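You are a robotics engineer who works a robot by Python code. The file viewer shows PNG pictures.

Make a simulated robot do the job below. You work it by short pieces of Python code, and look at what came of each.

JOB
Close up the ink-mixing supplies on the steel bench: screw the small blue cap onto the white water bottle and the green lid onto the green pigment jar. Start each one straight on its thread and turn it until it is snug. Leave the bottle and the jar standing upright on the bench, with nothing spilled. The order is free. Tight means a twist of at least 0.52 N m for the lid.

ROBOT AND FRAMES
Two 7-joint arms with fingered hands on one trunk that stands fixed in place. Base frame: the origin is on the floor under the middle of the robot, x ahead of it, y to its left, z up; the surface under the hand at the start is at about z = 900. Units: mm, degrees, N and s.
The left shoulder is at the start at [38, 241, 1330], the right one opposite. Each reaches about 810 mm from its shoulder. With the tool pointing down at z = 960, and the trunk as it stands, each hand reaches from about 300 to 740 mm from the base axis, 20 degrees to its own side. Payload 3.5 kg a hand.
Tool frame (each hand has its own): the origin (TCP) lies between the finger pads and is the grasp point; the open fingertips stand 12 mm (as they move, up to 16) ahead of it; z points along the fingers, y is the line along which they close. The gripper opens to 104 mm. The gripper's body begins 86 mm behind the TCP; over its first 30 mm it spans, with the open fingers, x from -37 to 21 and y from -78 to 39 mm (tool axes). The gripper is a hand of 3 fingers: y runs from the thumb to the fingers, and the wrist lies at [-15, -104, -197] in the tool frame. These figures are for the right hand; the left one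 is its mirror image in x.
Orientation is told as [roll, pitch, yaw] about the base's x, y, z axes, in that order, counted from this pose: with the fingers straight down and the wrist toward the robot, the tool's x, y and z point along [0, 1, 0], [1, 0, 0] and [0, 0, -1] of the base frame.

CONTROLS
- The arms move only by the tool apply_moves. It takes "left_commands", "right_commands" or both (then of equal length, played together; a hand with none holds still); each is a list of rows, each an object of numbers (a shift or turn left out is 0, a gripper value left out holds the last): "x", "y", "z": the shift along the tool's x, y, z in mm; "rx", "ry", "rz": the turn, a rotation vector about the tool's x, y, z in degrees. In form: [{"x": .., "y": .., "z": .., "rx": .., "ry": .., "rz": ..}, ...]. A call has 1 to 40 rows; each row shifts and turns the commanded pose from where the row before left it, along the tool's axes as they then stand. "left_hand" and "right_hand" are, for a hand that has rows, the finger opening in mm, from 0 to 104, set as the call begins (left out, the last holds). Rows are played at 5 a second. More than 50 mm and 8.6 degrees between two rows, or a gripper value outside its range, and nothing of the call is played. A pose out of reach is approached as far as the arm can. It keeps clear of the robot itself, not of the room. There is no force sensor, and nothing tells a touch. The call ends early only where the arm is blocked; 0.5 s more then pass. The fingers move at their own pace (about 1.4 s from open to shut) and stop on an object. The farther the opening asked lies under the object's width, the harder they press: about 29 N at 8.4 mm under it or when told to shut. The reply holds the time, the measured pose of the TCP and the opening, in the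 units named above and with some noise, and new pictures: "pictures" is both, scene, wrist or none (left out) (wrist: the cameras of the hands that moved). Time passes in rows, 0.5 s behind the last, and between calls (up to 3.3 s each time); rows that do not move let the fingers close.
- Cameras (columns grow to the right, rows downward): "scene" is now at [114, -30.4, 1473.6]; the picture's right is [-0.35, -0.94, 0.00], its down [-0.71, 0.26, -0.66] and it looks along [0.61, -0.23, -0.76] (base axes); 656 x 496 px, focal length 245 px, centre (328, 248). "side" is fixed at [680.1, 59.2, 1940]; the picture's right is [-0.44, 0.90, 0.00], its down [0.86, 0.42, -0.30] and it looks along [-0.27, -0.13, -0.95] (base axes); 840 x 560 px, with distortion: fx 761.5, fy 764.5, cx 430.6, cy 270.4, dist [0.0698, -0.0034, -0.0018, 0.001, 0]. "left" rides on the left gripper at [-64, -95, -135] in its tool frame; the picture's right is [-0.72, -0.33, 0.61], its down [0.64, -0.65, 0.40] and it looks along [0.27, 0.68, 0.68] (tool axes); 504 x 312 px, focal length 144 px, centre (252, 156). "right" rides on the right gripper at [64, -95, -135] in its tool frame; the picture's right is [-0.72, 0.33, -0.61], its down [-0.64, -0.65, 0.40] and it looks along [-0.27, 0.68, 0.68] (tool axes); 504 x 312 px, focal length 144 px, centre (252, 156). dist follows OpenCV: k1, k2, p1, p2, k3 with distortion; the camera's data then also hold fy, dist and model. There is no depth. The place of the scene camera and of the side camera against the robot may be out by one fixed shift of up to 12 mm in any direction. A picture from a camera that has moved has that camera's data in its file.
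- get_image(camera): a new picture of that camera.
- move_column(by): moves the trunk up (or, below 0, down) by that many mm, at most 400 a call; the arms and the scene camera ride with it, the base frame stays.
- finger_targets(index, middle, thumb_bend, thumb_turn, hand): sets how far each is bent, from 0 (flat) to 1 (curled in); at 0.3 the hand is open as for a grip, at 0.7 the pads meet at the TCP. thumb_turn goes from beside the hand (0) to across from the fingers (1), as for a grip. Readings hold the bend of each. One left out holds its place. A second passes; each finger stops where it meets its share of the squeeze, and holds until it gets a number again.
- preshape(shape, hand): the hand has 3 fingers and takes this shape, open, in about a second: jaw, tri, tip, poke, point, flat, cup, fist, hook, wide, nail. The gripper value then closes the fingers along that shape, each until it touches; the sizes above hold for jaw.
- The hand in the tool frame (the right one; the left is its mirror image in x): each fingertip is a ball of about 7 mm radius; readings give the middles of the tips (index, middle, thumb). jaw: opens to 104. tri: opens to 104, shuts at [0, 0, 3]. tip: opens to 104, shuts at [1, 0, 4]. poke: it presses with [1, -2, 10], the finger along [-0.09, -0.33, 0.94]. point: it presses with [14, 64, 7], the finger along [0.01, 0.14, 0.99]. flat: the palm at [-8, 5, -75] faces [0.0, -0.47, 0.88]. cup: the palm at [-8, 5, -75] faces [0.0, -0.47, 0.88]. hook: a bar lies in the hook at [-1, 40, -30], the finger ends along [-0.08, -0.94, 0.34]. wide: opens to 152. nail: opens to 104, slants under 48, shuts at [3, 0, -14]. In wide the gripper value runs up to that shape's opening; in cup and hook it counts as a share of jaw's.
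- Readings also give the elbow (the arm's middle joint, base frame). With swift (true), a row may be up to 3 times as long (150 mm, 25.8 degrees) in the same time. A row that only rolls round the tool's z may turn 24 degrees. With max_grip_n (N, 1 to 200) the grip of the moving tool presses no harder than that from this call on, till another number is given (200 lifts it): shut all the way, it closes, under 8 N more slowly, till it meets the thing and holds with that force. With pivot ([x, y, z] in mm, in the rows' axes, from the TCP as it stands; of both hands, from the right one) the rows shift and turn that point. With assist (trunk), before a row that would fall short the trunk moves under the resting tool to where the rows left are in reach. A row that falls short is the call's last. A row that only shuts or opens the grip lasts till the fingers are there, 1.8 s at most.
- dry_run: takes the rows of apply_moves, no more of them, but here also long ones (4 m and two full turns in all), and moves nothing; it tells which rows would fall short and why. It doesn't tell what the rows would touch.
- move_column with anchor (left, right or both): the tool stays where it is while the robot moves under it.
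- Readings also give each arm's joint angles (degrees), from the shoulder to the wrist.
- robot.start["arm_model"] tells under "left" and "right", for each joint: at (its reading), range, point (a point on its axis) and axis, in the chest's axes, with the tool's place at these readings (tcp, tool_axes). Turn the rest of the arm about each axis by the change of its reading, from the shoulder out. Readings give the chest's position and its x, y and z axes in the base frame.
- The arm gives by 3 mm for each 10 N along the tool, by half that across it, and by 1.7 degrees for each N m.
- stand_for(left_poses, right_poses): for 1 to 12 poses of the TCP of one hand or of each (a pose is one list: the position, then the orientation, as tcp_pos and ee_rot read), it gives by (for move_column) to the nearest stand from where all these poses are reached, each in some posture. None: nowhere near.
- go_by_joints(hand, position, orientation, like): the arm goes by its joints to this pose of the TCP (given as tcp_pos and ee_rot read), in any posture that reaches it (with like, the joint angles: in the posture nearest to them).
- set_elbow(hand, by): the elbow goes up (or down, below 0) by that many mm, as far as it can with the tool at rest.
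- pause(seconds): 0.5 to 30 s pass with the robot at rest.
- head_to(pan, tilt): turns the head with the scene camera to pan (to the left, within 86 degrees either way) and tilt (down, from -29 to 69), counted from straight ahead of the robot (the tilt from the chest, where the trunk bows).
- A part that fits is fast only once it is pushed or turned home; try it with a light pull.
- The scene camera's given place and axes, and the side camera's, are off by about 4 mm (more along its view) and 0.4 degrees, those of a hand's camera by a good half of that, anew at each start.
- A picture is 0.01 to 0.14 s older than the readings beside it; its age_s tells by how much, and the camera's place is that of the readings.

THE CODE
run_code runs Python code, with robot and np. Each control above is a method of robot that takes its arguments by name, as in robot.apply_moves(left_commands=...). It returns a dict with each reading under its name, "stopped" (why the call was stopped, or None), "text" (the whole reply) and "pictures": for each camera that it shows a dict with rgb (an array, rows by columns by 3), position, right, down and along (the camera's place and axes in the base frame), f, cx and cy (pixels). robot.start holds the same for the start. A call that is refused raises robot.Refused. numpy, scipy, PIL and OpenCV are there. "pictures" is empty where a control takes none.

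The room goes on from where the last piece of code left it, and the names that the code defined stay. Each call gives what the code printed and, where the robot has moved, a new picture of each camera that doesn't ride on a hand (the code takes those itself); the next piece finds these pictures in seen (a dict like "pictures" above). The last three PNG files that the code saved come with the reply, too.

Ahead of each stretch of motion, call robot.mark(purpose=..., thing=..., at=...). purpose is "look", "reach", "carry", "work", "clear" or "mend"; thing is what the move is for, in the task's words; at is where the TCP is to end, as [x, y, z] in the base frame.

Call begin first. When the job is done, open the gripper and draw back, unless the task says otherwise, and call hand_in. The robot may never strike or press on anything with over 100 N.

Request:
begin()

```text
The code runs in /workdir/runs/start0.
t: 0.0
left_tcp_pos: [533.1, 193.1, 1268.4]
left_ee_rot: [0.0, 0.1, 0.0]
left_opening: 103.6
left_shape: jaw
left_bend: [0.3, 0.3, 0.3, 0.97]
left_fingertips: [[-5.6, 57.4, 3.3], [10.5, 59.2, 4.5], [-0.5, -59.1, 1.9]]
left_joint angles: [72.4, 23.6, -30.8, 100.4, 38.6, -115.2, 36.2]
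left_elbow: [310.0, 349.4, 1254.1]
right_tcp_pos: [516.1, -232.7, 1314.9]
right_ee_rot: [0.0, 0.0, -0.2]
right_opening: 103.3
right_shape: jaw
right_bend: [0.3, 0.3, 0.3, 0.97]
right_fingertips: [[6.6, 57.7, 3.2], [-11.5, 58.4, 3.7], [-0.3, -59.1, 1.5]]
right_joint angles: [96.9, 44.4, -59.6, 99.9, -111.8, 99.4, -132.5]
right_elbow: [269.8, -436.6, 1361.0]
trunk travel left (down, up): [-425.0, 329.0]
chest position: [18.0, 0.4, 1330.6]
chest axes: [[0.9988, 0.0, -0.0494], [0.0, 1.0, 0.0], [0.0494, 0.0, 0.9988]]
head pan, tilt: [-20.5, 49.1]
at 0 s; pictures: scene, side
```

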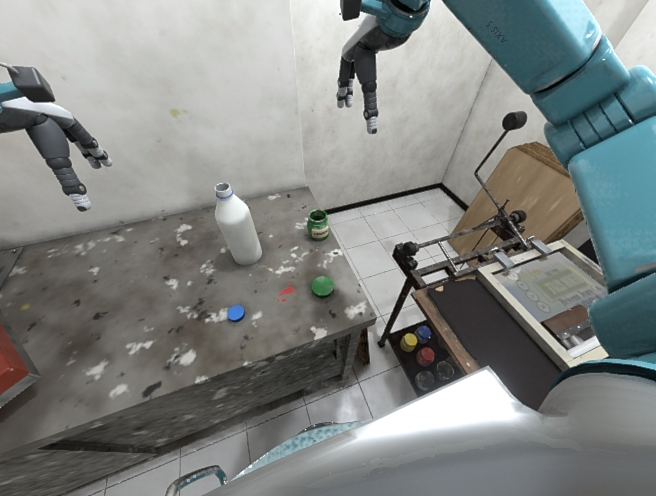

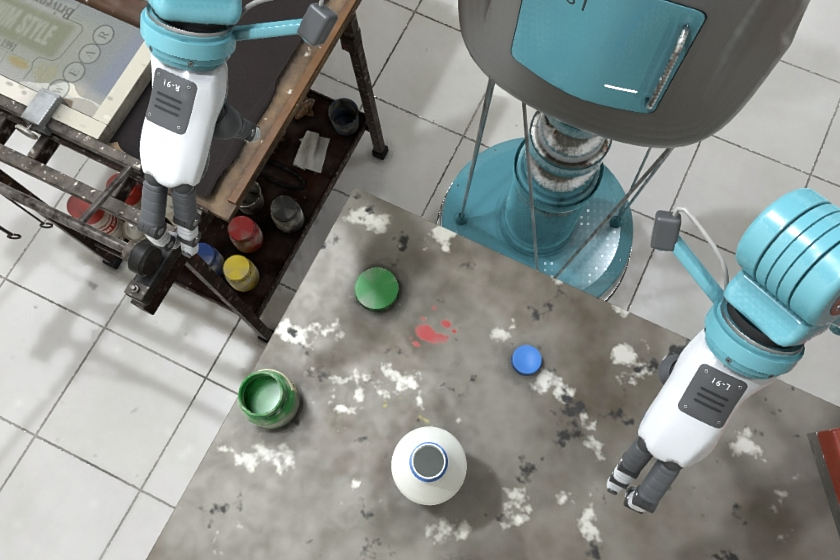

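```python
import cv2, json
from PIL import Image
s=robot.start
print(s.keys())
for k,v in s['pictures'].items():
    print(k,{a:b for a,b in v.items() if a!='rgb'})
print(s['arm_model'])
P0=s['pictures']
def crop(p,box,z,name):
    im=Image.fromarray(p['rgb']).crop(box); im=im.resize((im.width*z,im.height*z),Image.BICUBIC); im.save(name)
crop(P0['scene'],(190,165,370,345),6,'a.png')
crop(P0['side'],(220,250,570,530),4,'b.png')
```

```text
dict_keys(['stopped', 'text', 't', 'left_tcp_pos', 'left_ee_rot', 'left_opening', 'left_shape', 'left_bend', 'left_fingertips', 'left_joint angles', 'left_elbow', 'right_tcp_pos', 'right_ee_rot', 'right_opening', 'right_shape', 'right_bend', 'right_fingertips', 'right_joint angles', 'right_elbow', 'trunk travel left (down, up)', 'chest position', 'chest axes', 'head pan, tilt', 'pictures', 'arm_model'])
scene {'position': array([ 114. ,  -30.4, 1473.6]), 'right': array([-0.3505, -0.9366,  0.    ]), 'down': array([-0.7077,  0.2649, -0.655 ]), 'along': array([ 0.6134, -0.2296, -0.7556]), 'f': 245.4, 'cx': 328.0, 'cy': 248.0, 'age_s': 0.11}
right {'position': array([ 422. , -169.6, 1449.9]), 'right': array([ 0.3266, -0.7203,  0.612 ]), 'down': array([-0.6544, -0.6395, -0.4034]), 'along': array([ 0.6819, -0.2688, -0.6803]), 'f': 143.8, 'cx': 252.0, 'cy': 156.0, 'age_s': 0.135}
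left {'position': array([ 438.6,  128.7, 1403.4]), 'right': array([-0.3254, -0.7202, -0.6128]), 'down': array([-0.6551,  0.639 , -0.4031]), 'along': array([ 0.6819,  0.2703, -0.6797]), 'f': 143.8, 'cx': 252.0, 'cy': 156.0, 'age_s': 0.135}
side {'position': array([ 680.1,   59.2, 1940. ]), 'right': array([-0.4402,  0.8979,  0.    ]), 'down': array([ 0.8574,  0.4204, -0.2969]), 'along': array([-0.2666, -0.1307, -0.9549]), 'f': 761.5, 'cx': 430.6, 'cy': 270.4, 'fy': 764.5, 'dist': array([ 0.0698, -0.0034, -0.0018,  0.001 ,  0.    ]), 'model': 'radial', 'age_s': 0.121}
{'left': {'at': [72.36, 23.6, -30.82, 100.44, 38.65, -115.15, 36.19], 'range': [[-66.0, 170.0], [-23.0, 147.0], [-147.0, 147.0], [2.0, 144.0], [-164.0, 164.0], [-115.0, 115.0], [-172.0, 172.0]], 'point': [[20.0, 173.5, 0.0], [20.0, 240.5, 0.0], [99.0, 276.7, -25.1], [296.5, 347.8, -62.0], [349.4, 309.0, 4.8], [404.2, 207.9, 155.2], [439.4, 207.9, 112.9]], 'axis': [[0.0, -1.0, 0.0], [0.303, 0.0, 0.953], [-0.8733, -0.4003, 0.2776], [0.1724, -0.787, -0.5924], [-0.2899, 0.5342, -0.7941], [-0.4533, -0.8074, -0.3777], [-0.6398, -0.0003, 0.7686]], 'slides': [False, False, False, False, False, False, False], 'tcp': [518.1, 192.9, -36.8], 'tool_axes': [[-0.0007, 1.0, -0.0002], [0.9988, 0.0007, 0.0484], [0.0484, -0.0001, -0.9988]]}, 'right': {'at': [96.88, 44.44, -59.55, 99.93, -111.75, 99.38, -132.48], 'range': [[-66.0, 170.0], [-23.0, 147.0], [-147.0, 147.0], [2.0, 144.0], [-164.0, 164.0], [-115.0, 115.0], [-172.0, 172.0]], 'point': [[20.0, -173.5, 0.0], [20.0, -240.5, 0.0], [84.1, -303.9, 7.7], [249.3, -434.0, 42.3], [308.4, -386.0, 96.8], [385.6, -248.3, 201.3], [420.8, -248.3, 159.1]], 'axis': [[0.0, -1.0, 0.0], [0.1199, 0.0, -0.9928], [0.7089, -0.7001, 0.0856], [-0.4555, -0.3618, 0.8134], [0.4082, 0.7271, 0.5521],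 [-0.566, 0.676, -0.4719], [0.6402, -0.0003, -0.7682]], 'slides': [False, False, False, False, False, False, False], 'tcp': [499.6, -233.3, 9.4], 'tool_axes': [[0.0009, 1.0, 0.0003], [0.9988, -0.0009, 0.049], [0.049, 0.0003, -0.9988]]}}
at 0 s; pictures: a.png, b.png
```

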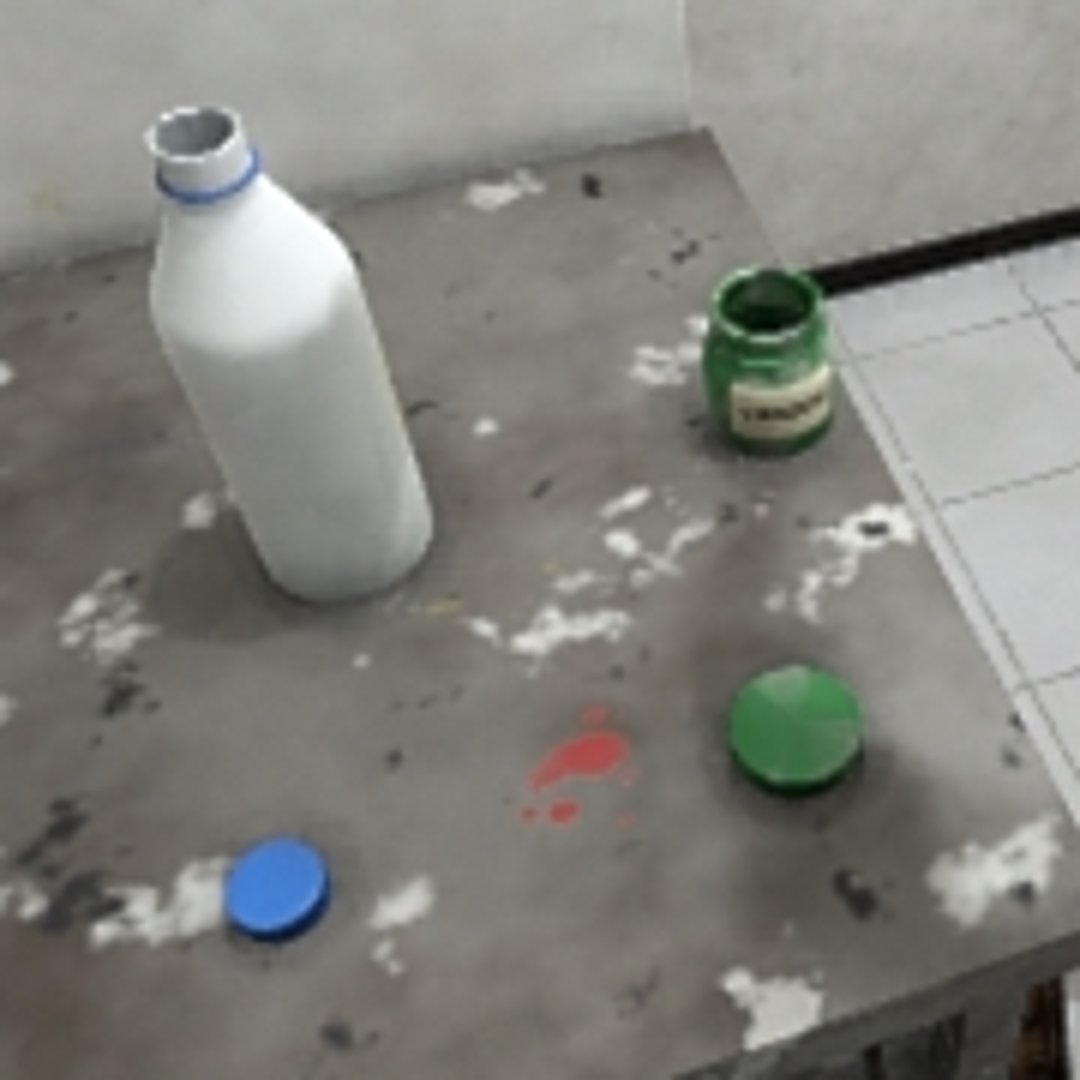

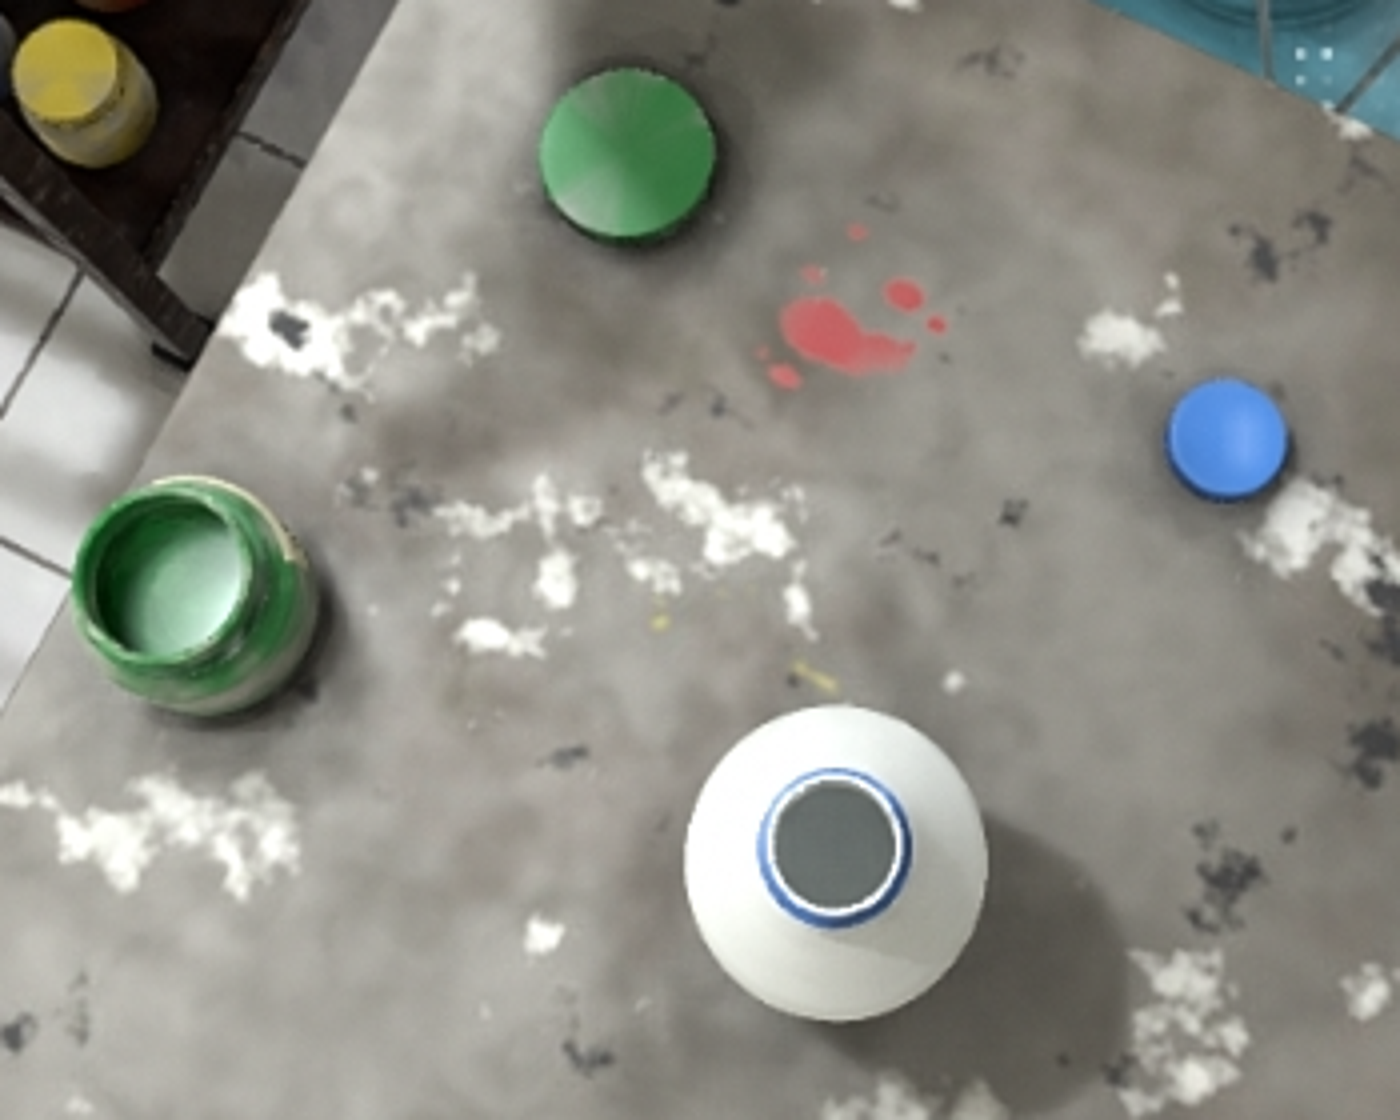

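```python
from scipy.spatial.transform import Rotation as Rot
from scipy.optimize import least_squares
def ray(p,u,v):
    fy=p.get('fy',p['f'])
    if 'dist' in p:
        K=np.array([[p['f'],0,p['cx']],[0,fy,p['cy']],[0,0,1.]])
        x,y=cv2.undistortPoints(np.array([[[u,v]]],float),K,np.array(p['dist'],float))[0,0]
    else:
        x,y=(u-p['cx'])/p['f'],(v-p['cy'])/fy
    d=np.array(p['along'])+x*np.array(p['right'])+y*np.array(p['down'])
    return np.array(p['position'],float),d/np.linalg.norm(d)
def proj(p,X):
    X=np.atleast_2d(X)-np.array(p['position'])
    z=X@np.array(p['along']); x=X@np.array(p['right'])/z; y=X@np.array(p['down'])/z
    fy=p.get('fy',p['f'])
    if 'dist' in p:
        k1,k2,p1,p2,k3=p['dist']; r2=x*x+y*y; f=1+k1*r2+k2*r2**2+k3*r2**3
        x,y=x*f+2*p1*x*y+p2*(r2+2*x*x), y*f+p1*(r2+2*y*y)+2*p2*x*y
    return np.stack([p['f']*x+p['cx'],fy*y+p['cy']],1)
def onz(p,u,v,z):
    o,d=ray(p,u,v); return o+d*(z-o[2])/d[2]
def tri(obs):
    A=np.zeros((3,3));b=np.zeros(3);R=[]
    for p,u,v in obs:
        o,d=ray(p,u,v);M=np.eye(3)-np.outer(d,d);A+=M;b+=M@o;R.append((o,M))
    X=np.linalg.solve(A,b)
    return X.round(1),[round(float(np.linalg.norm(M@(X-o))),1) for o,M in R]
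sc=lambda x,y:(P0['scene'],190+x/6,165+y/6)
sd=lambda x,y:(P0['side'],220+x/4,250+y/4)
for n,a,b in [('bottle top',(193,133),(835,844)),('jar top',(767,303),(167,573)),('lid',(796,725),(628,153)),('cap',(276,886),(1228,437)),('red1',(563,811),(904,294)),('red2',(596,716),(785,376)),('w',(361,661),(954,681)),('w2',(485,427),(543,936)),('dark',(394,759),(1013,512)),('hole',(873,527),(288,327))]:
    print(n,tri([sc(*a),sd(*b)]))
im=np.concatenate([P0['left']['rgb'],P0['right']['rgb']],0)
Image.fromarray(im).resize((504*2,624*2),Image.BICUBIC).save('a.png')
```

```text
bottle top (array([ 639.9,   33.8, 1141.4]), [3.4, 3.4])
jar top (array([ 649.1, -195.1,  977.1]), [2.8, 2.8])
lid (array([ 449.6, -139.2,  911.8]), [1.6, 1.6])
cap (array([450. ,  88.4, 914.1]), [3.5, 3.5])
red1 (array([450.3, -31.5, 901.1]), [1.9, 1.9])
red2 (array([494.1, -56.8, 898.4]), [2.5, 2.5])
w (array([562.4,  40. , 898.4]), [3.2, 3.2])
w2 (array([695.4, -46.4, 895.7]), [3.3, 3.3])
dark (array([502.5,  34. , 900.2]), [3.0, 3.0])
hole (array([ 554.5, -218.7,  898.4]), [1.0, 1.0])
at 0 s; pictures: a.png
```

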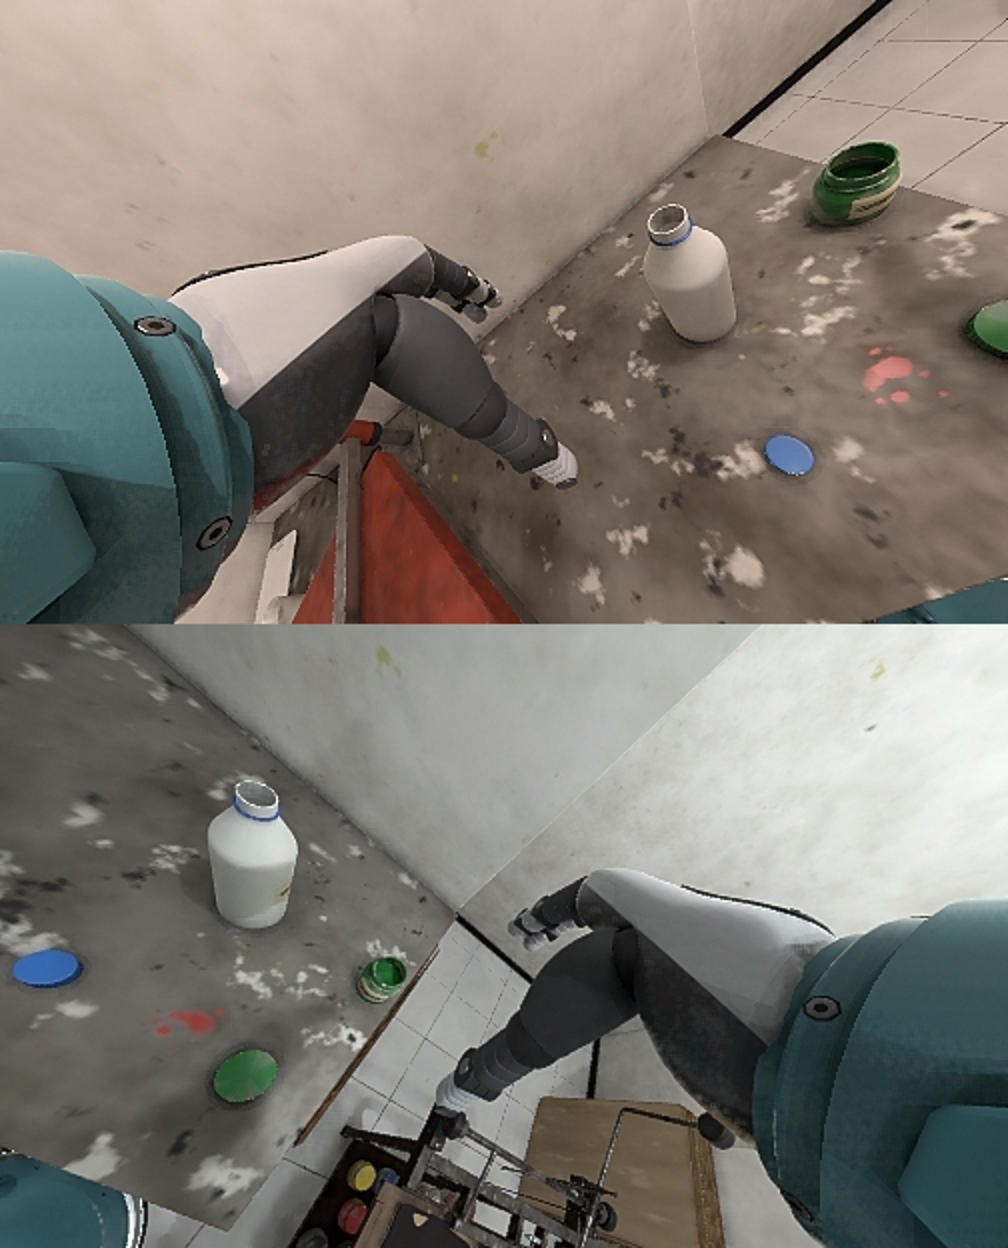

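```python
import pickle
def grab(cam,n=4):
    ps=[]
    for i in range(n):
        r=robot.get_image(camera=cam); ps.append(r['pictures'][cam])
    p=dict(ps[-1]); p['img']=np.mean([q['rgb'].astype(np.float32) for q in ps],0); p['rgb']=p['img'].round().astype(np.uint8)
    for k in ['position','right','down','along']:
        p[k]=np.mean([q[k] for q in ps],0)
    p['cam']=cam
    p['spread']=np.std([q['position'] for q in ps],0)
    return p
V0={c:grab(c,6) for c in ['scene','side','left','right']}
for c,p in V0.items(): print(c,p['position'],p['along'],p['spread'])
r=robot.get_image(camera='left'); print(r.keys()); print(r['text'])
def ortho(p,z=900,x0=320,x1=820,y0=-280,y1=300,res=1):
    xs=np.arange(x1,x0,-res); ys=np.arange(y1,y0,-res)
    X,Y=np.meshgrid(xs,ys,indexing='ij')
    uv=proj(p,np.stack([X.ravel(),Y.ravel(),np.full(X.size,z)],1)).reshape(X.shape+(2,)).astype(np.float32)
    return cv2.remap(p['rgb'],uv[...,0],uv[...,1],cv2.INTER_CUBIC)
o=[ortho(V0[c]) for c in ['scene','side','left','right']]
Image.fromarray(np.concatenate([np.concatenate(o[:2],1),np.concatenate(o[2:],1)],0)).save('a.png')
```

```text
scene [ 114.   -30.4 1473.6] [ 0.6134 -0.2296 -0.7556] [0.00000000e+00 3.55271368e-15 2.27373675e-13]
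side [ 680.1   59.2 1940. ] [-0.2666 -0.1307 -0.9549] [0.00000000e+00 7.10542736e-15 0.00000000e+00]
left [ 438.6  128.7 1403.4] [ 0.6819  0.2703 -0.6797] [5.68434189e-14 2.84217094e-14 2.27373675e-13]
right [ 422.  -169.6 1449.9] [ 0.6819 -0.2688 -0.6803] [0.00000000e+00 0.00000000e+00 2.27373675e-13]
dict_keys(['stopped', 'text', 'taken', 'pictures'])
taken
at 0 s; pictures: a.png
```

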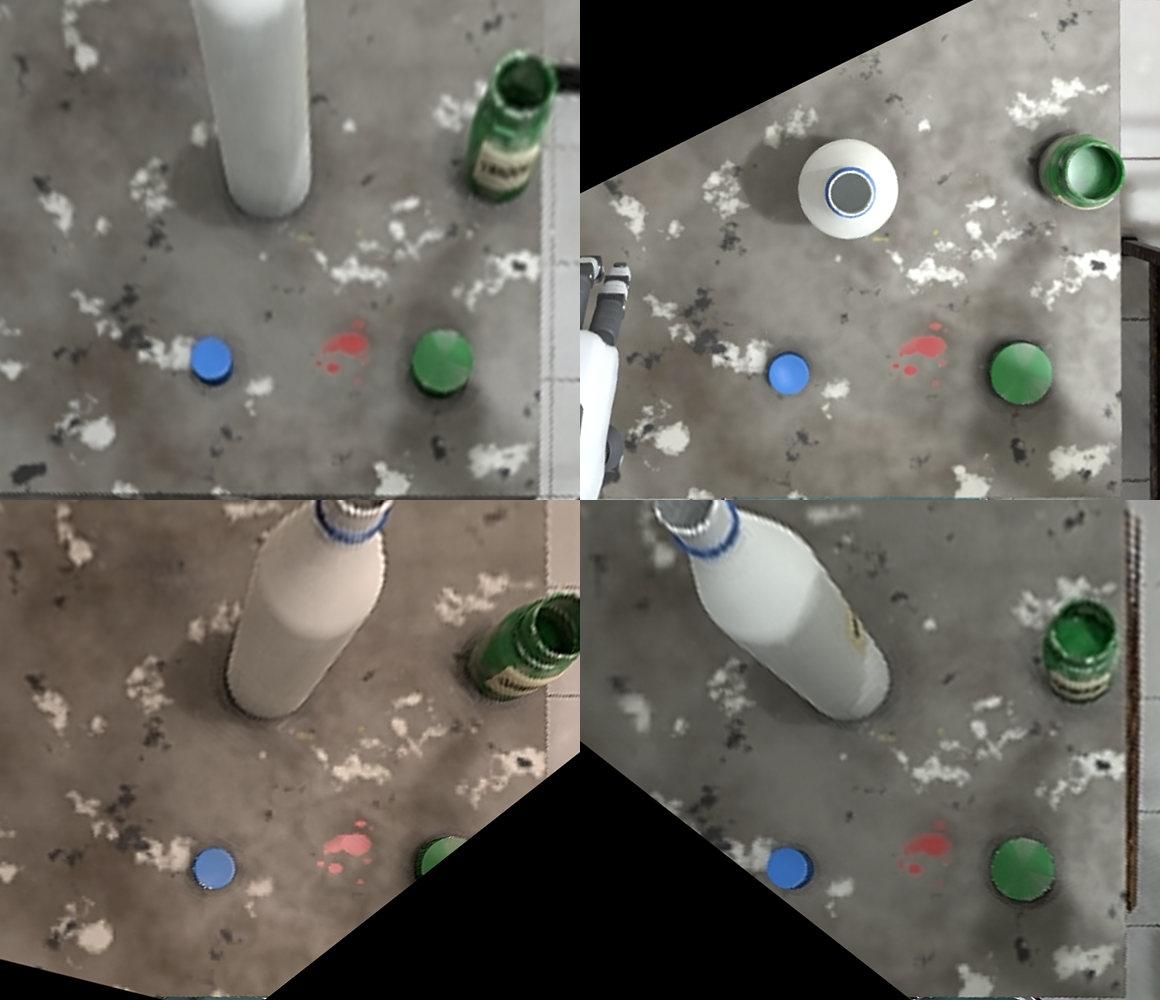

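```python
CORR={c:np.zeros(6) for c in ['scene','side','left','right']}
def cc(p,corr=None,extra=None):
    c=CORR[p['cam']] if corr is None else corr
    if extra is not None: c=c+extra
    R=np.stack([p['right'],p['down'],p['along']],1)
    U,_,Vt=np.linalg.svd(R);R=U@Vt
    q=dict(p); q['position']=np.array(p['position'])+R@c[:3]
    R2=R@Rot.from_rotvec(np.radians(c[3:])).as_matrix()
    q['right'],q['down'],q['along']=R2.T
    q['cx']=p['cx']-0.5;q['cy']=p['cy']-0.5
    return q
X1,Y1=840,320
def orthog(p,z=900,x0=330,x1=X1,y0=-258,y1=Y1,res=1,blur=0):
    xs=np.arange(x1,x0,-res); ys=np.arange(y1,y0,-res)
    X,Y=np.meshgrid(xs,ys,indexing='ij')
    P=np.stack([X.ravel(),Y.ravel(),np.full(X.size,z)],1)
    uv=proj(p,P).reshape(X.shape+(2,)).astype(np.float32)
    front=((P-p['position'])@p['along']).reshape(X.shape)>20
    img=p['img'] if 'img' in p else p['rgb'].astype(np.float32)
    g=cv2.remap(img[...,1].astype(np.float32),uv[...,0],uv[...,1],cv2.INTER_CUBIC)
    H,W=img.shape[:2]
    m=(uv[...,0]>2)&(uv[...,0]<W-3)&(uv[...,1]>2)&(uv[...,1]<H-3)&front
    return g,m
def bp(g,s=1.5): return cv2.GaussianBlur(g,(0,0),s)-cv2.GaussianBlur(g,(0,0),8)
ZT=900.
REF,_m=orthog(cc(V0['side']),ZT); REFb=bp(REF)
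mask=(cv2.erode(_m.astype(np.uint8),np.ones((41,41)))>0)
yy,xx=np.mgrid[:REF.shape[0],:REF.shape[1]]
for (x,y,r_) in [(630,32,80),(645,-202,70),(447,-141,55),(447,91,45),(480,300,85),(560,290,60)]:
    mask&=((X1-yy-x)**2+(Y1-xx-y)**2>r_**2)
mask[:18]=0;mask[-18:]=0;mask[:,:18]=0;mask[:,-18:]=0
pts=cv2.goodFeaturesToTrack(REFb,120,0.01,18,mask=mask.astype(np.uint8),blockSize=13)[:,0].astype(int)
FEAT0=np.array([[X1-v,Y1-u,ZT] for u,v in pts],float)
FUV=proj(cc(V0['side']),FEAT0)
print(len(pts))
def match(p,h=15,sr=12,thr=0.8,z=None):
    q=cc(p); z=ZT if z is None else z
    # reference re-rendered with current side calibration
    qs=cc(V0['side']); ref,_=orthog(qs,z); ref=bp(ref)
    g,m=orthog(q,z); g=bp(g); out=[]
    for i,(fu,fv) in enumerate(FUV):
        X=onz(qs,fu,fv,z); uf,vf=Y1-X[1],X1-X[0]; u,v=int(round(uf)),int(round(vf))
        a=h+sr
        if u<a or v<a or u+a>=g.shape[1] or v+a>=g.shape[0]: continue
        if not m[v-h-3:v+h+4,u-h-3:u+h+4].all(): continue
        T=ref[v-h:v+h+1,u-h:u+h+1]; S=g[v-a:v+a+1,u-a:u+a+1]
        C=cv2.matchTemplate(S,T,cv2.TM_CCOEFF_NORMED); j,k=np.unravel_index(C.argmax(),C.shape)
        if C[j,k]<thr or j in(0,2*sr) or k in (0,2*sr): continue
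        gx=(C[j,k+1]-C[j,k-1])/2;gy=(C[j+1,k]-C[j-1,k])/2
        Hs=np.array([[C[j,k+1]+C[j,k-1]-2*C[j,k],(C[j+1,k+1]+C[j-1,k-1]-C[j+1,k-1]-C[j-1,k+1])/4],[0,C[j+1,k]+C[j-1,k]-2*C[j,k]]]);Hs[1,0]=Hs[0,1]
        d=-np.linalg.solve(Hs,[gx,gy])
        if np.abs(d).max()>1.2: continue
        du,dv=k-sr+d[0],j-sr+d[1]
        uv=proj(q,[X[0]-dv,X[1]-du,z])[0]
        out.append((i,uv[0],uv[1]))
    return np.array(out)
VIEWS=[V0['scene'],V0['left'],V0['right']]
def bundle(verbose=True):
    global ZT
    cams=['scene','side','left','right']
    hv=[v for v in VIEWS if v['cam']!='side']
    def unpack(x): return {c:x[6*i:6*i+6] for i,c in enumerate(cams)},x[24],x[25:28],x[28:].reshape(-1,6)
    def res(x,info=False):
        C,z,sh,E=unpack(x); qs=cc(V0['side'],C['side'])
        F=np.array([onz(qs,u,v,z) for u,v in FUV]); r=[];inf=[]
        for v,e in zip(hv,E):
            m=v['m']
            if len(m):
                d=(proj(cc(v,C[v['cam']],e),F[m[:,0].astype(int)])-m[:,1:])
                inf.append((v['cam'],len(m),np.sqrt((d**2).mean()).round(2)))
                d=d.ravel()/0.25; r.append(np.sign(d)*np.sqrt(2*(np.sqrt(1+d*d)-1)))
            r.append(e/np.array([.25,.25,.25,.06,.06,.06]))
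        for c in cams:
            if c in('scene','side'):
                R=np.stack([V0[c]['right'],V0[c]['down'],V0[c]['along']],1)
                r.append((C[c][:3]-R.T@sh)/np.array([3,3,5.])); r.append(C[c][3:]/0.3)
            else:
                r.append(C[c][:3]/np.array([1.5,1.5,2.5])); r.append(C[c][3:]/0.2)
        r.append(sh/5); r.append([(z-900)/4])
        if info: return inf
        return np.concatenate(r)
    x0=np.concatenate([CORR[c] for c in cams]+[[ZT],np.zeros(3)]+[v.get('e',np.zeros(6)) for v in hv])
    s=least_squares(res,x0)
    C,z,sh,E=unpack(s.x)
    for c in cams: CORR[c]=C[c].copy()
    for v,e in zip(hv,E): v['e']=e.copy()
    ZT=float(z)
    if verbose:
        sd_=np.sqrt(np.diag(np.linalg.inv(s.jac.T@s.jac)))
        print('z',round(z,2),'+-',sd_[24].round(2),'shift',sh.round(1),res(s.x,True))
        for i,c in enumerate(cams): print(c,C[c].round(2),sd_[6*i:6*i+6].round(2))
for it in range(2):
    for v in VIEWS: v['m']=match(v)
    bundle()
```

```text
96
z 898.77 +- 2.63 shift [-2.8 -3.4  5.9] [('scene', 73, np.float64(0.1)), ('left', 68, np.float64(0.08)), ('right', 62, np.float64(0.08))]
scene [  3.88  -3.96 -11.41  -0.04  -0.12  -0.33] [1.78 1.69 1.96 0.09 0.12 0.11]
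side [-3.13 -6.78 -2.65 -0.26 -0.1   0.29] [2.14 2.28 2.9  0.1  0.1  0.12]
left [0.64 0.33 1.36 0.08 0.11 0.06] [1.26 1.24 1.66 0.11 0.12 0.11]
right [ 0.11 -0.7  -0.61  0.1  -0.06 -0.06] [1.28 1.25 1.64 0.12 0.11 0.11]
z 898.92 +- 2.63 shift [-2.7 -3.2  5.7] [('scene', 73, np.float64(0.09)), ('left', 68, np.float64(0.08)), ('right', 61, np.float64(0.08))]
scene [  3.88  -3.81 -11.27  -0.03  -0.12  -0.32] [1.78 1.69 1.96 0.09 0.12 0.11]
side [-2.77 -6.22 -2.53 -0.22 -0.12  0.3 ] [2.13 2.32 2.9  0.11 0.1  0.12]
left [0.68 0.33 1.36 0.08 0.11 0.06] [1.26 1.24 1.66 0.11 0.12 0.11]
right [ 0.12 -0.71 -0.66  0.09 -0.06 -0.06] [1.28 1.25 1.64 0.12 0.11 0.11]
at 0 s; pictures: none, as the robot has not moved
```

```python
from scipy.ndimage import map_coordinates
def cv(v): return cc(v,None,v.get('e'))
def circ(c,r,n=72,ax=None):
    a=np.linspace(0,2*np.pi,n,endpoint=False)
    P=np.stack([r*np.cos(a),r*np.sin(a),0*a],1)
    if ax is not None:
        ax=np.array(ax,float)/np.linalg.norm(ax); k=np.cross([0,0,1],ax); s=np.linalg.norm(k)
        if s>1e-9: P=Rot.from_rotvec(k/s*np.arctan2(s,ax[2])).apply(P)
    return P+np.array(c)
def tile(v,X,rad,curves=(),size=400,gain=1.0,pts=()):
    q=cv(v); c=proj(q,X)[0]; d=np.linalg.norm(np.array(X)-q['position']); zc=(np.array(X)-q['position'])@q['along']
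    w=rad*q['f']/zc*np.sqrt(d/zc); s=size/(2*w)
    M=np.array([[s,0,size/2-s*c[0]],[0,s,size/2-s*c[1]]])
    img=v['img'] if 'img' in v else v['rgb'].astype(np.float32)
    im=np.clip(cv2.warpAffine(img.astype(np.float32),M,(size,size),flags=cv2.INTER_CUBIC)*gain,0,255).astype(np.uint8).copy()
    cols=[(255,0,0),(255,255,0),(255,0,255),(0,255,255),(255,128,0),(0,255,0)]
    for i,P in enumerate(curves):
        for u,w_ in proj(q,P)@M[:,:2].T+M[:,2]:
            if abs(u)<5000 and abs(w_)<5000: cv2.circle(im,(int(round(u)),int(round(w_))),1,cols[i%6],-1)
    return im
def grid(rows,name):
    Image.fromarray(np.concatenate([np.concatenate(r,1) for r in rows],0)).save(name)
def fitcirc(views,x0,score,rng=1.5,arcs=None,it=4,fix=None,verbose=True):
    # score(rgb profile)-> scalar profile that falls outward at the edge
    x=np.array(x0,float)
    for k in range(it):
        obs=[]
        for vi,v in enumerate(views):
            q=cv(v); P=circ(x[:3],x[3]); uv=proj(q,P); t=np.roll(uv,-1,0)-np.roll(uv,1,0); nrm=np.stack([t[:,1],-t[:,0]],1); nrm/=np.linalg.norm(nrm,axis=1)[:,None]
            nrm*=np.sign(((uv-uv.mean(0))*nrm).sum(1))[:,None]
            S=score(v['img'] if 'img' in v else v['rgb'].astype(np.float32)); ss=np.arange(-rng-.5,rng+.51,0.1)
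            G=uv[:,None]+ss[None,:,None]*nrm[:,None]
            pr=map_coordinates(S,[G[...,1],G[...,0]],order=3,mode='nearest')
            g=pr[:,:-10]-pr[:,10:]; j=g.argmax(1); ok=(j>0)&(j<g.shape[1]-1)&(g.max(1)>3)
            ok&=(uv[:,0]>2)&(uv[:,0]<S.shape[1]-3)&(uv[:,1]>2)&(uv[:,1]<S.shape[0]-3)
            if arcs is not None and arcs[vi] is not None: ok&=arcs[vi](P,q)
            obs.append((q,ok,uv+ss[5:-5][j][:,None]*nrm,nrm))
        free=[i for i in range(4) if fix is None or i not in fix]
        def res(y,info=False):
            xx=x.copy();xx[free]=y
            r=[(((proj(q,circ(xx[:3],xx[3]))-e)*n).sum(1))[ok] for q,ok,e,n in obs]
            if info: return [(len(a),round(float(np.median(np.abs(a))),2) if len(a) else None) for a in r]
            return np.concatenate(r)
        s=least_squares(res,x[free],loss='soft_l1',f_scale=0.2); x[free]=s.x
    if verbose: print(x.round(2),res(s.x,True))
    return x
A=[V0[c] for c in ['scene','side','left','right']]
blue=lambda I:I[...,2]; green=lambda I:I[...,1]; lum=lambda I:I.mean(2)
cap=fitcirc(A,[447,90,912,20],lambda I:I[...,2]-I[...,0])
lid=fitcirc(A,[447,-141,911,30],lambda I:I[...,1]-I[...,0])
T=lambda l:tri([(cv(V0[c]),u,v) for c,u,v in l])
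bt=T([('scene',190+193/6-.5,165+133/6-.5),('side',220+835/4-.5,250+844/4-.5),('left',669/2-.5,219/2-.5),('right',257/2-.5,(796-624)/2-.5)])
jt=T([('scene',190+767/6-.5,165+303/6-.5),('side',220+167/4-.5,250+573/4-.5),('left',864/2-.5,162/2-.5),('right',385/2-.5,(973-624)/2-.5)])
print(bt,jt)
grid([[tile(v,cap[:3],35,[circ(cap[:3],cap[3],36),circ([*cap[:2],ZT],cap[3],36)],350) for v in A],
      [tile(v,lid[:3],45,[circ(lid[:3],lid[3],36),circ([*lid[:2],ZT],lid[3],36)],350) for v in A],
      [tile(v,bt[0],35,[circ(bt[0],17,36)],350) for v in A],
      [tile(v,jt[0]-[0,0,25],65,[circ(jt[0],27,36),circ([*jt[0][:2],ZT],35,36)],350) for v in A]],'a.png')
```

```text
[450.67  86.54 913.25  20.02] [(72, 0.15), (72, 0.09), (72, 0.1), (66, 0.1)]
[ 450.41 -144.1   912.5    30.61] [(72, 0.1), (72, 0.1), (22, 0.26), (72, 0.1)]
(array([ 639. ,   30.7, 1147.6]), [1.1, 1.2, 1.5, 0.8]) (array([ 646.2, -196.9,  984.1]), [2.3, 3.5, 1.1, 5.6])
at 0 s; pictures: a.png
```

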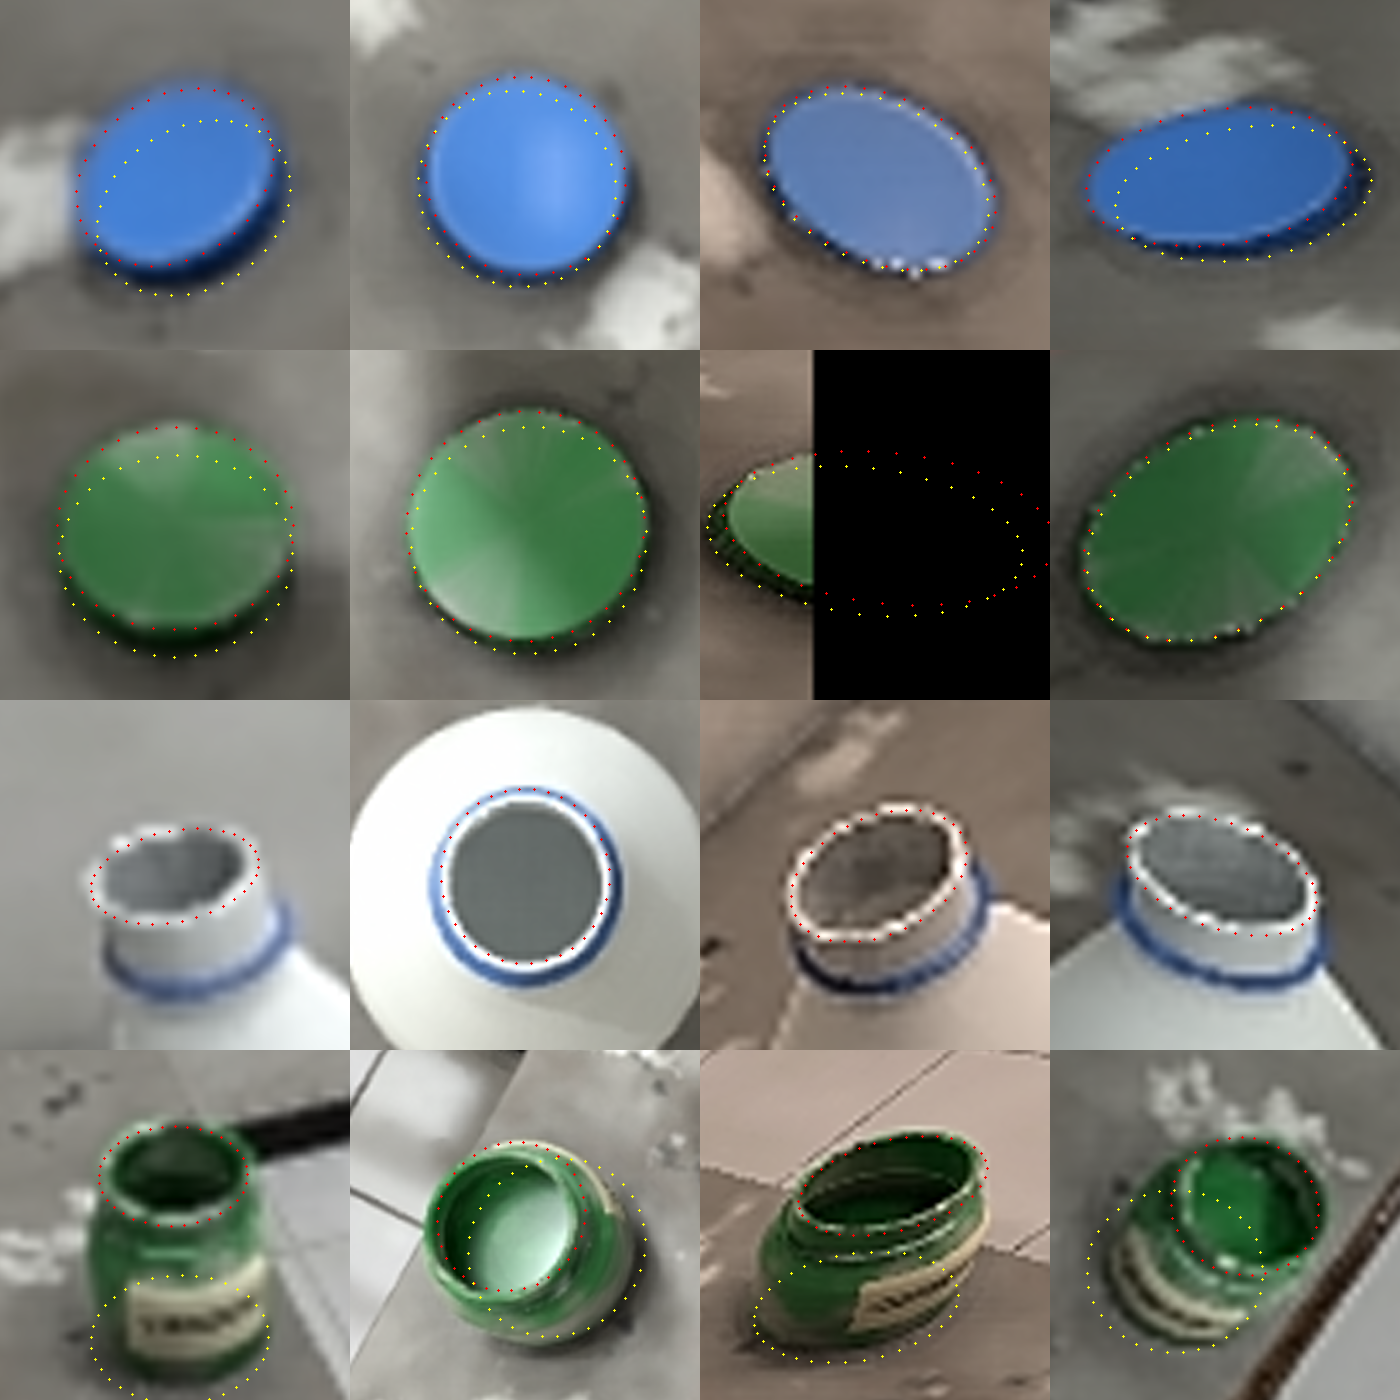

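```python
bin_=fitcirc(A,[639,30.7,1147.6,16],lambda I:-I.mean(2),rng=1.2)
body=fitcirc([A[1]],[639,30.7,1090,41],lum,fix=[2],rng=2.5)
jin=fitcirc(A,[647,-200,984,24],lambda I:-I[...,1],rng=1.5)
jar=np.array([647.5,-200.5,984]);
def prof(c,l): return [circ([c[0],c[1],z],r,40) for z,r in l]
grid([[tile(v,bin_[:3],35,prof(bin_,[(bin_[2],bin_[3]),(bin_[2]-17,20)]),350) for v in A],
      [tile(v,[639,30.7,1020],150,prof(bin_,[(1085,41),(ZT+6,41),(1000,41)]),350) for v in A],
      [tile(v,jin[:3]-[0,0,25],65,prof(jin,[(jin[2],jin[3]),(jin[2],28),(ZT+3,32),(ZT+55,33)]),350,gain=1.3) for v in A]],'a.png')
```

```text
[ 640.04   31.11 1147.78   15.33] [(72, 0.3), (72, 0.21), (72, 0.25), (72, 0.2)]
[ 641.18   31.87 1090.     40.96] [(72, 0.1)]
[ 650.77 -200.07  982.62   24.74] [(72, 0.22), (62, 0.32), (72, 0.27), (65, 0.11)]
at 0 s; pictures: a.png
```

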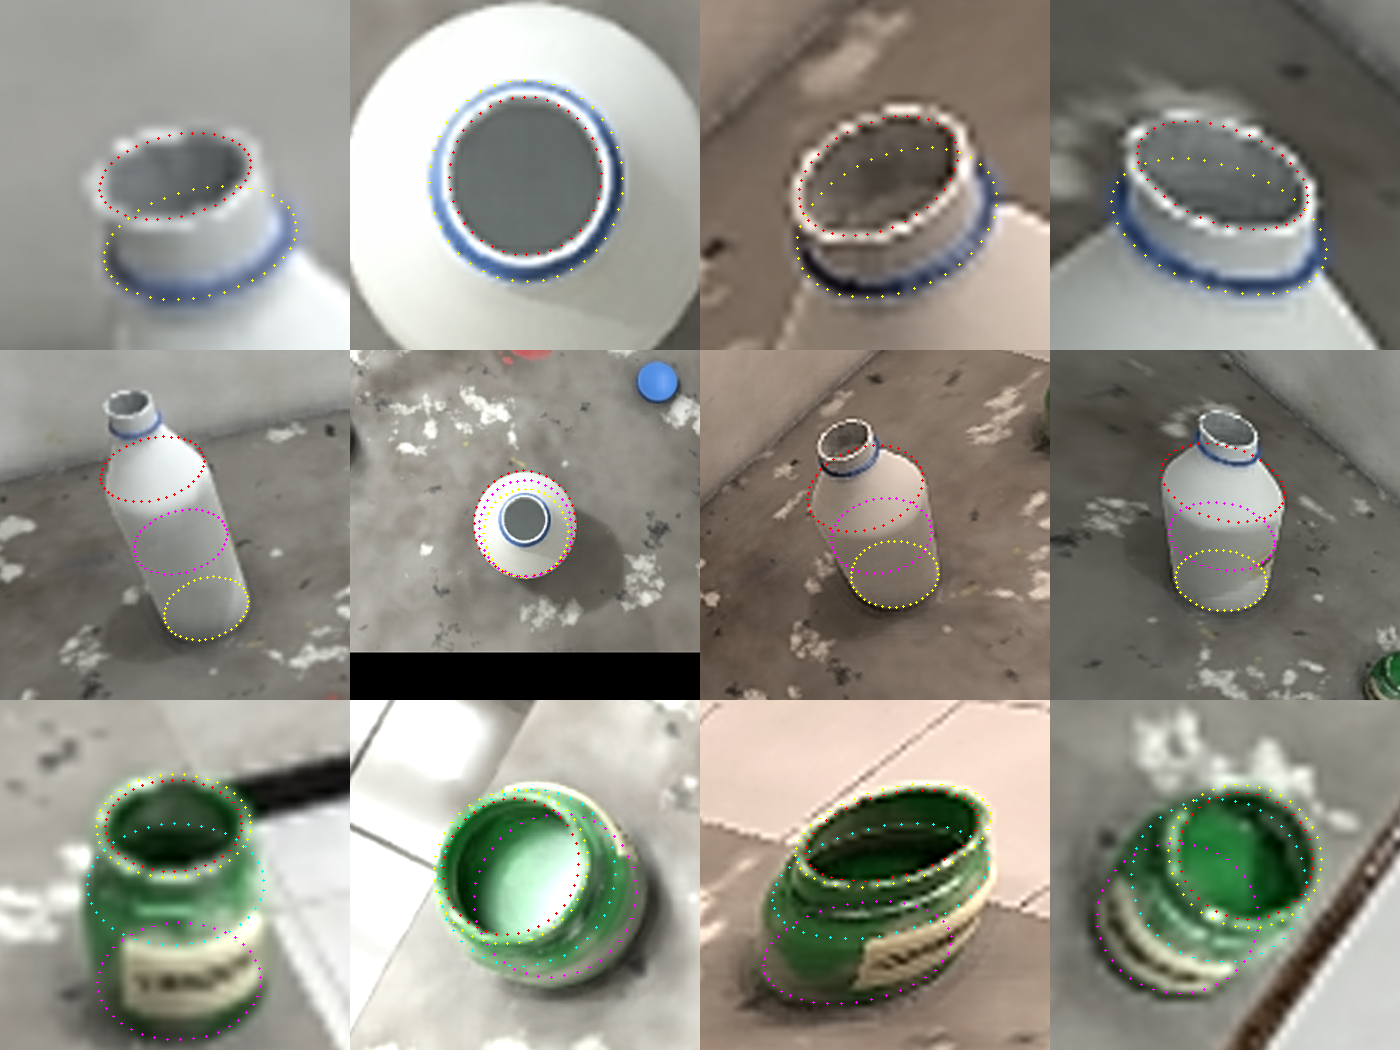

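```python
AM=robot.start['arm_model']
CH_R=np.array(robot.start['chest axes']).T; CH_P0=np.array(robot.start['chest position'])
R0=np.array([[0,1,0],[1,0,0],[0,0,-1.]]).T
def rpy2R(e): return Rot.from_euler('xyz',e,degrees=True).as_matrix()@R0
def R2rpy(R): return Rot.from_matrix(R@R0.T).as_euler('xyz',degrees=True)
def rod(a,t):
    K=np.array([[0,-a[2],a[1]],[a[2],0,-a[0]],[-a[1],a[0],0]]); return np.eye(3)+np.sin(t)*K+(1-np.cos(t))*K@K
AMn={h:dict(at=np.array(m['at']),pt=np.array(m['point']),ax=np.array(m['axis'])/np.linalg.norm(m['axis'],axis=1)[:,None],rng=np.array(m['range']),tcp=np.array(m['tcp']),R=np.array(m['tool_axes']).T) for h,m in AM.items()}
def fk(h,q,dz=0,full=False):
    m=AMn[h]; R=np.eye(3); t=np.zeros(3); pts=[];axs=[]
    for i in range(7):
        pts.append(R@m['pt'][i]+t); axs.append(R@m['ax'][i])
        Ri=rod(m['ax'][i],np.radians(q[i]-m['at'][i])); ti=m['pt'][i]-Ri@m['pt'][i]
        t=R@ti+t; R=R@Ri
    o=CH_P0+[0,0,dz]
    p=CH_R@(R@m['tcp']+t)+o; Rt=CH_R@R@m['R']
    if full: return p,Rt,np.array(pts)@CH_R.T+o,np.array(axs)@CH_R.T
    return p,Rt
for h in ['left','right']:
    p,R,pts,axs=fk(h,AMn[h]['at'],0,True); print(p.round(1),R2rpy(R).round(2),pts[[1,3,5]].round(1),np.linalg.norm(pts[1]-pts[3]),np.linalg.norm(pts[3]-pts[5]),(R.T@(pts[5]-p)).round(1),(R.T@axs[6]).round(3))
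def ik(h,p,R,q0,dz=0,it=60,margin=3):
    q=np.array(q0,float); rg=AMn[h]['rng']
    for k in range(it):
        pp,RR,pts,axs=fk(h,q,dz,True)
        e=np.concatenate([p-pp,200*Rot.from_matrix(R@RR.T).as_rotvec()])
        if np.linalg.norm(e)<0.2: break
        J=np.concatenate([np.cross(axs,pp-pts).T,200*axs.T])
        act=np.ones(7,bool)
        for _ in range(3):
            Ja=J*act; dq=np.degrees(Ja.T@np.linalg.solve(Ja@Ja.T+100*np.eye(6),e))
            bad=((q<=rg[:,0]+margin+1e-6)&(dq<0))|((q>=rg[:,1]-margin-1e-6)&(dq>0))
            if not (bad&act).any(): break
            act&=~bad
        dq*=min(1,15/max(1e-9,np.abs(dq).max())); q=np.clip(q+dq,rg[:,0]+margin,rg[:,1]-margin)
    return q,np.linalg.norm(e)
def down(yaw): return rpy2R([0,0,yaw])
def yawrange(h,p,dz,y0):
    q,e=ik(h,np.array(p,float),down(y0),AMn[h]['at'],dz,200)
    if e>1: return None
    out=[]
    for sg in(-1,1):
        qq=q.copy();y=y0
        while abs(y-y0)<180:
            q2,e=ik(h,np.array(p,float),down(y+sg*5),qq,dz)
            if e>1:break
            qq=q2;y+=sg*5
        out.append((y,qq.round().astype(int).tolist()))
    return out
for dz in [0,-50,-100,-150,-200,-250]:
    print(dz,'L bottle',yawrange('left',[640,31,1150],dz,-20))
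    print(dz,'R jar',yawrange('right',[650,-200,985],dz,0))
```

```text
[ 533.7  193.3 1268.3] [-0.01  0.06  0.04] [[  38.   240.9 1329.6]
 [ 311.1  348.2 1254. ]
 [ 429.4  208.3 1465.6]] 303.00642960711247 279.909979815715 [  15.  -104.5 -197.3] [-0.    -0.602 -0.799]
[ 517.5 -232.9 1315.3] [ 0.02  0.02 -0.05] [[  38.  -240.1 1329.6]
 [ 269.1 -433.6 1360.5]
 [ 413.1 -247.9 1512.6]] 303.0054497417563 279.9017922294211 [ -15.  -104.5 -197.3] [0.    0.602 0.799]
0 L bottle [(-65, [87, -6, -36, 18, 63, -75, -50]), (40, [85, -18, -47, 27, 9, -92, 73])]
0 R jar [(-60, [74, -1, -72, 24, -152, 79, -89]), (20, [71, 27, -77, 56, -114, 45, -169])]
-50 L bottle [(-60, [89, -4, -35, 27, 60, -79, -39]), (40, [93, -20, -47, 21, 13, -93, 70])]
-50 R jar [(-65, [79, 0, -71, 27, -150, 87, -86]), (20, [73, 29, -71, 61, -117, 53, -168])]
-100 L bottle [(-55, [94, -5, -34, 26, 57, -81, -32]), (35, [98, -19, -46, 20, 17, -93, 63])]
-100 R jar [(-70, [84, -2, -72, 24, -147, 93, -86]), (20, [77, 30, -69, 65, -116, 59, -167])]
-150 L bottle [(-50, [105, -9, -32, 11, 55, -80, -32]), (25, [103, -17, -46, 22, 22, -93, 53])]
-150 R jar [(-70, [89, -1, -72, 27, -145, 98, -88]), (20, [81, 30, -66, 65, -114, 65, -168])]
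-200 L bottle [(-30, [107, -9, -34, 21, 46, -83, -6]), (10, [110, -16, -43, 16, 30, -88, 35])]
-200 R jar [(-70, [95, -3, -73, 23, -142, 100, -91]), (20, [86, 29, -64, 64, -113, 71, -169])]
-250 L bottle None
-250 R jar [(-65, [100, -1, -73, 26, -140, 102, -97]), (20, [95, 29, -71, 61, -105, 72, -169])]
at 0 s; pictures: none, as the robot has not moved
```

```python
from scipy.spatial.transform import Slerp
CMD={h:(np.array(robot.start[h+'_tcp_pos'],float),rpy2R(robot.start[h+'_ee_rot'])) for h in['left','right']}
def side(h,head,tilt=0,roll=0):
    # tool z along heading, pitched down by tilt; index finger on top
    a,t=np.radians(head),np.radians(tilt)
    z=np.array([np.cos(a)*np.cos(t),np.sin(a)*np.cos(t),-np.sin(t)])
    up=np.array([np.cos(a)*np.sin(t),np.sin(a)*np.sin(t),np.cos(t)])
    x=up if h=='right' else -up
    R=np.stack([x,np.cross(z,x),z],1)
    return R@Rot.from_euler('z',roll,degrees=True).as_matrix()
def torows(start,poses):
    p,R=start; rows=[]
    for p2,R2 in poses:
        d=R.T@(np.array(p2,float)-p); r=np.degrees(Rot.from_matrix(R.T@R2).as_rotvec())
        rows.append(dict(x=float(d[0]),y=float(d[1]),z=float(d[2]),rx=float(r[0]),ry=float(r[1]),rz=float(r[2])))
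        p,R=np.array(p2,float),R2
    return rows
def dry(**k):
    r=robot.dry_run(**{h+'_commands':torows(CMD[h],v) for h,v in k.items()}); print(r['text']); return r
B=np.array([640,31.2,1148.]); J=np.array([650.5,-200,982.6])
for y0,y1 in[(40,-65),(35,-60),(30,-55)]:
    dry(left=[([450,87,1000],down(y0)),([450,87,908],down(y0)),([500,80,1180],down(y0)),([640,31,1170],down(y0)),([640,31,1152],down(y0))]+[([640,31,1150],down(y)) for y in np.linspace(y0,y1,6)[1:]])
def track(h,start,poses,q0,dz=0,n=12):
    p,R=start;q=np.array(q0,float);out=[]
    for p2,R2 in poses:
        S=Slerp([0,1],Rot.from_matrix([R,R2]));em=0
        for t in np.linspace(0,1,n+1)[1:]:
            q,e=ik(h,p+(np.array(p2)-p)*t,S(t).as_matrix(),q,dz);em=max(em,e)
        p,R=np.array(p2,float),R2
        print('  ',q.round().astype(int),'err',round(em,1),'elbow',fk(h,q,dz,True)[2][3].round(),'wrist',fk(h,q,dz,True)[2][5].round())
    return q
for head in[40,55,70]:
    R=side('right',head,0); g=np.array([640,31,1030.])
    print(head); ps=[(g-R[:,2]*90,R),(g,R)]
    track('right',CMD['right'],ps,AMn['right']['at']); dry(right=ps)
```

```text
every row is in reach
left fingertips at the last pose, as now bent (base frame): [[660.0, -24.0, 1147.0], [675.0, -18.0, 1146.0], [616.0, 84.0, 1148.0]]
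every row is in reach
left fingertips at the last pose, as now bent (base frame): [[664.0, -22.0, 1147.0], [680.0, -15.0, 1146.0], [611.0, 82.0, 1148.0]]
every row is in reach
left fingertips at the last pose, as now bent (base frame): [[669.0, -20.0, 1147.0], [683.0, -11.0, 1146.0], [607.0, 79.0, 1148.0]]
40
   [   6  -20   -6   81 -161   -6 -128] err 26.4 elbow [  83. -134. 1049.] wrist [ 355.  -83. 1007.]
   [  27  -20   -7   50 -161  -19 -124] err 22.8 elbow [ 179. -134. 1084.] wrist [430. -42. 998.]
right hand would fall short: row 1, 2 (row 1: joint 5 at its end (1 is at the shoulder); short by 164.0 mm and 47.0 degrees; another posture of the arm reaches the last pose; with assist the robot looks for a place from which the rows are in reach)
right fingertips at the last pose, as now bent (base frame): [[680.0, -12.0, 1037.0], [681.0, -12.0, 1020.0], [604.0, 77.0, 1031.0]]
55
   [  14   -1  -18   80 -154    1 -114] err 0.1 elbow [ 123. -227. 1039.] wrist [ 390. -144. 1015.]
   [  28  -12  -18   56 -156   -7 -116] err 0.2 elbow [ 187. -171. 1075.] wrist [ 441.  -71. 1015.]
every row is in reach
right fingertips at the last pose, as now bent (base frame): [[690.0, 0.0, 1037.0], [691.0, 0.0, 1020.0], [593.0, 66.0, 1031.0]]
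70
   [  35   22  -51   67 -144  -12  -87] err 0.1 elbow [ 208. -331. 1096.] wrist [ 444. -203. 1015.]
   [  42    6  -52   49 -146  -15  -90] err 0.2 elbow [ 244. -248. 1108.] wrist [ 474. -119. 1015.]
every row is in reach
right fingertips at the last pose, as now bent (base frame): [[696.0, 14.0, 1037.0], [697.0, 15.0, 1020.0], [586.0, 53.0, 1031.0]]
at 0 s; pictures: scene, side
```

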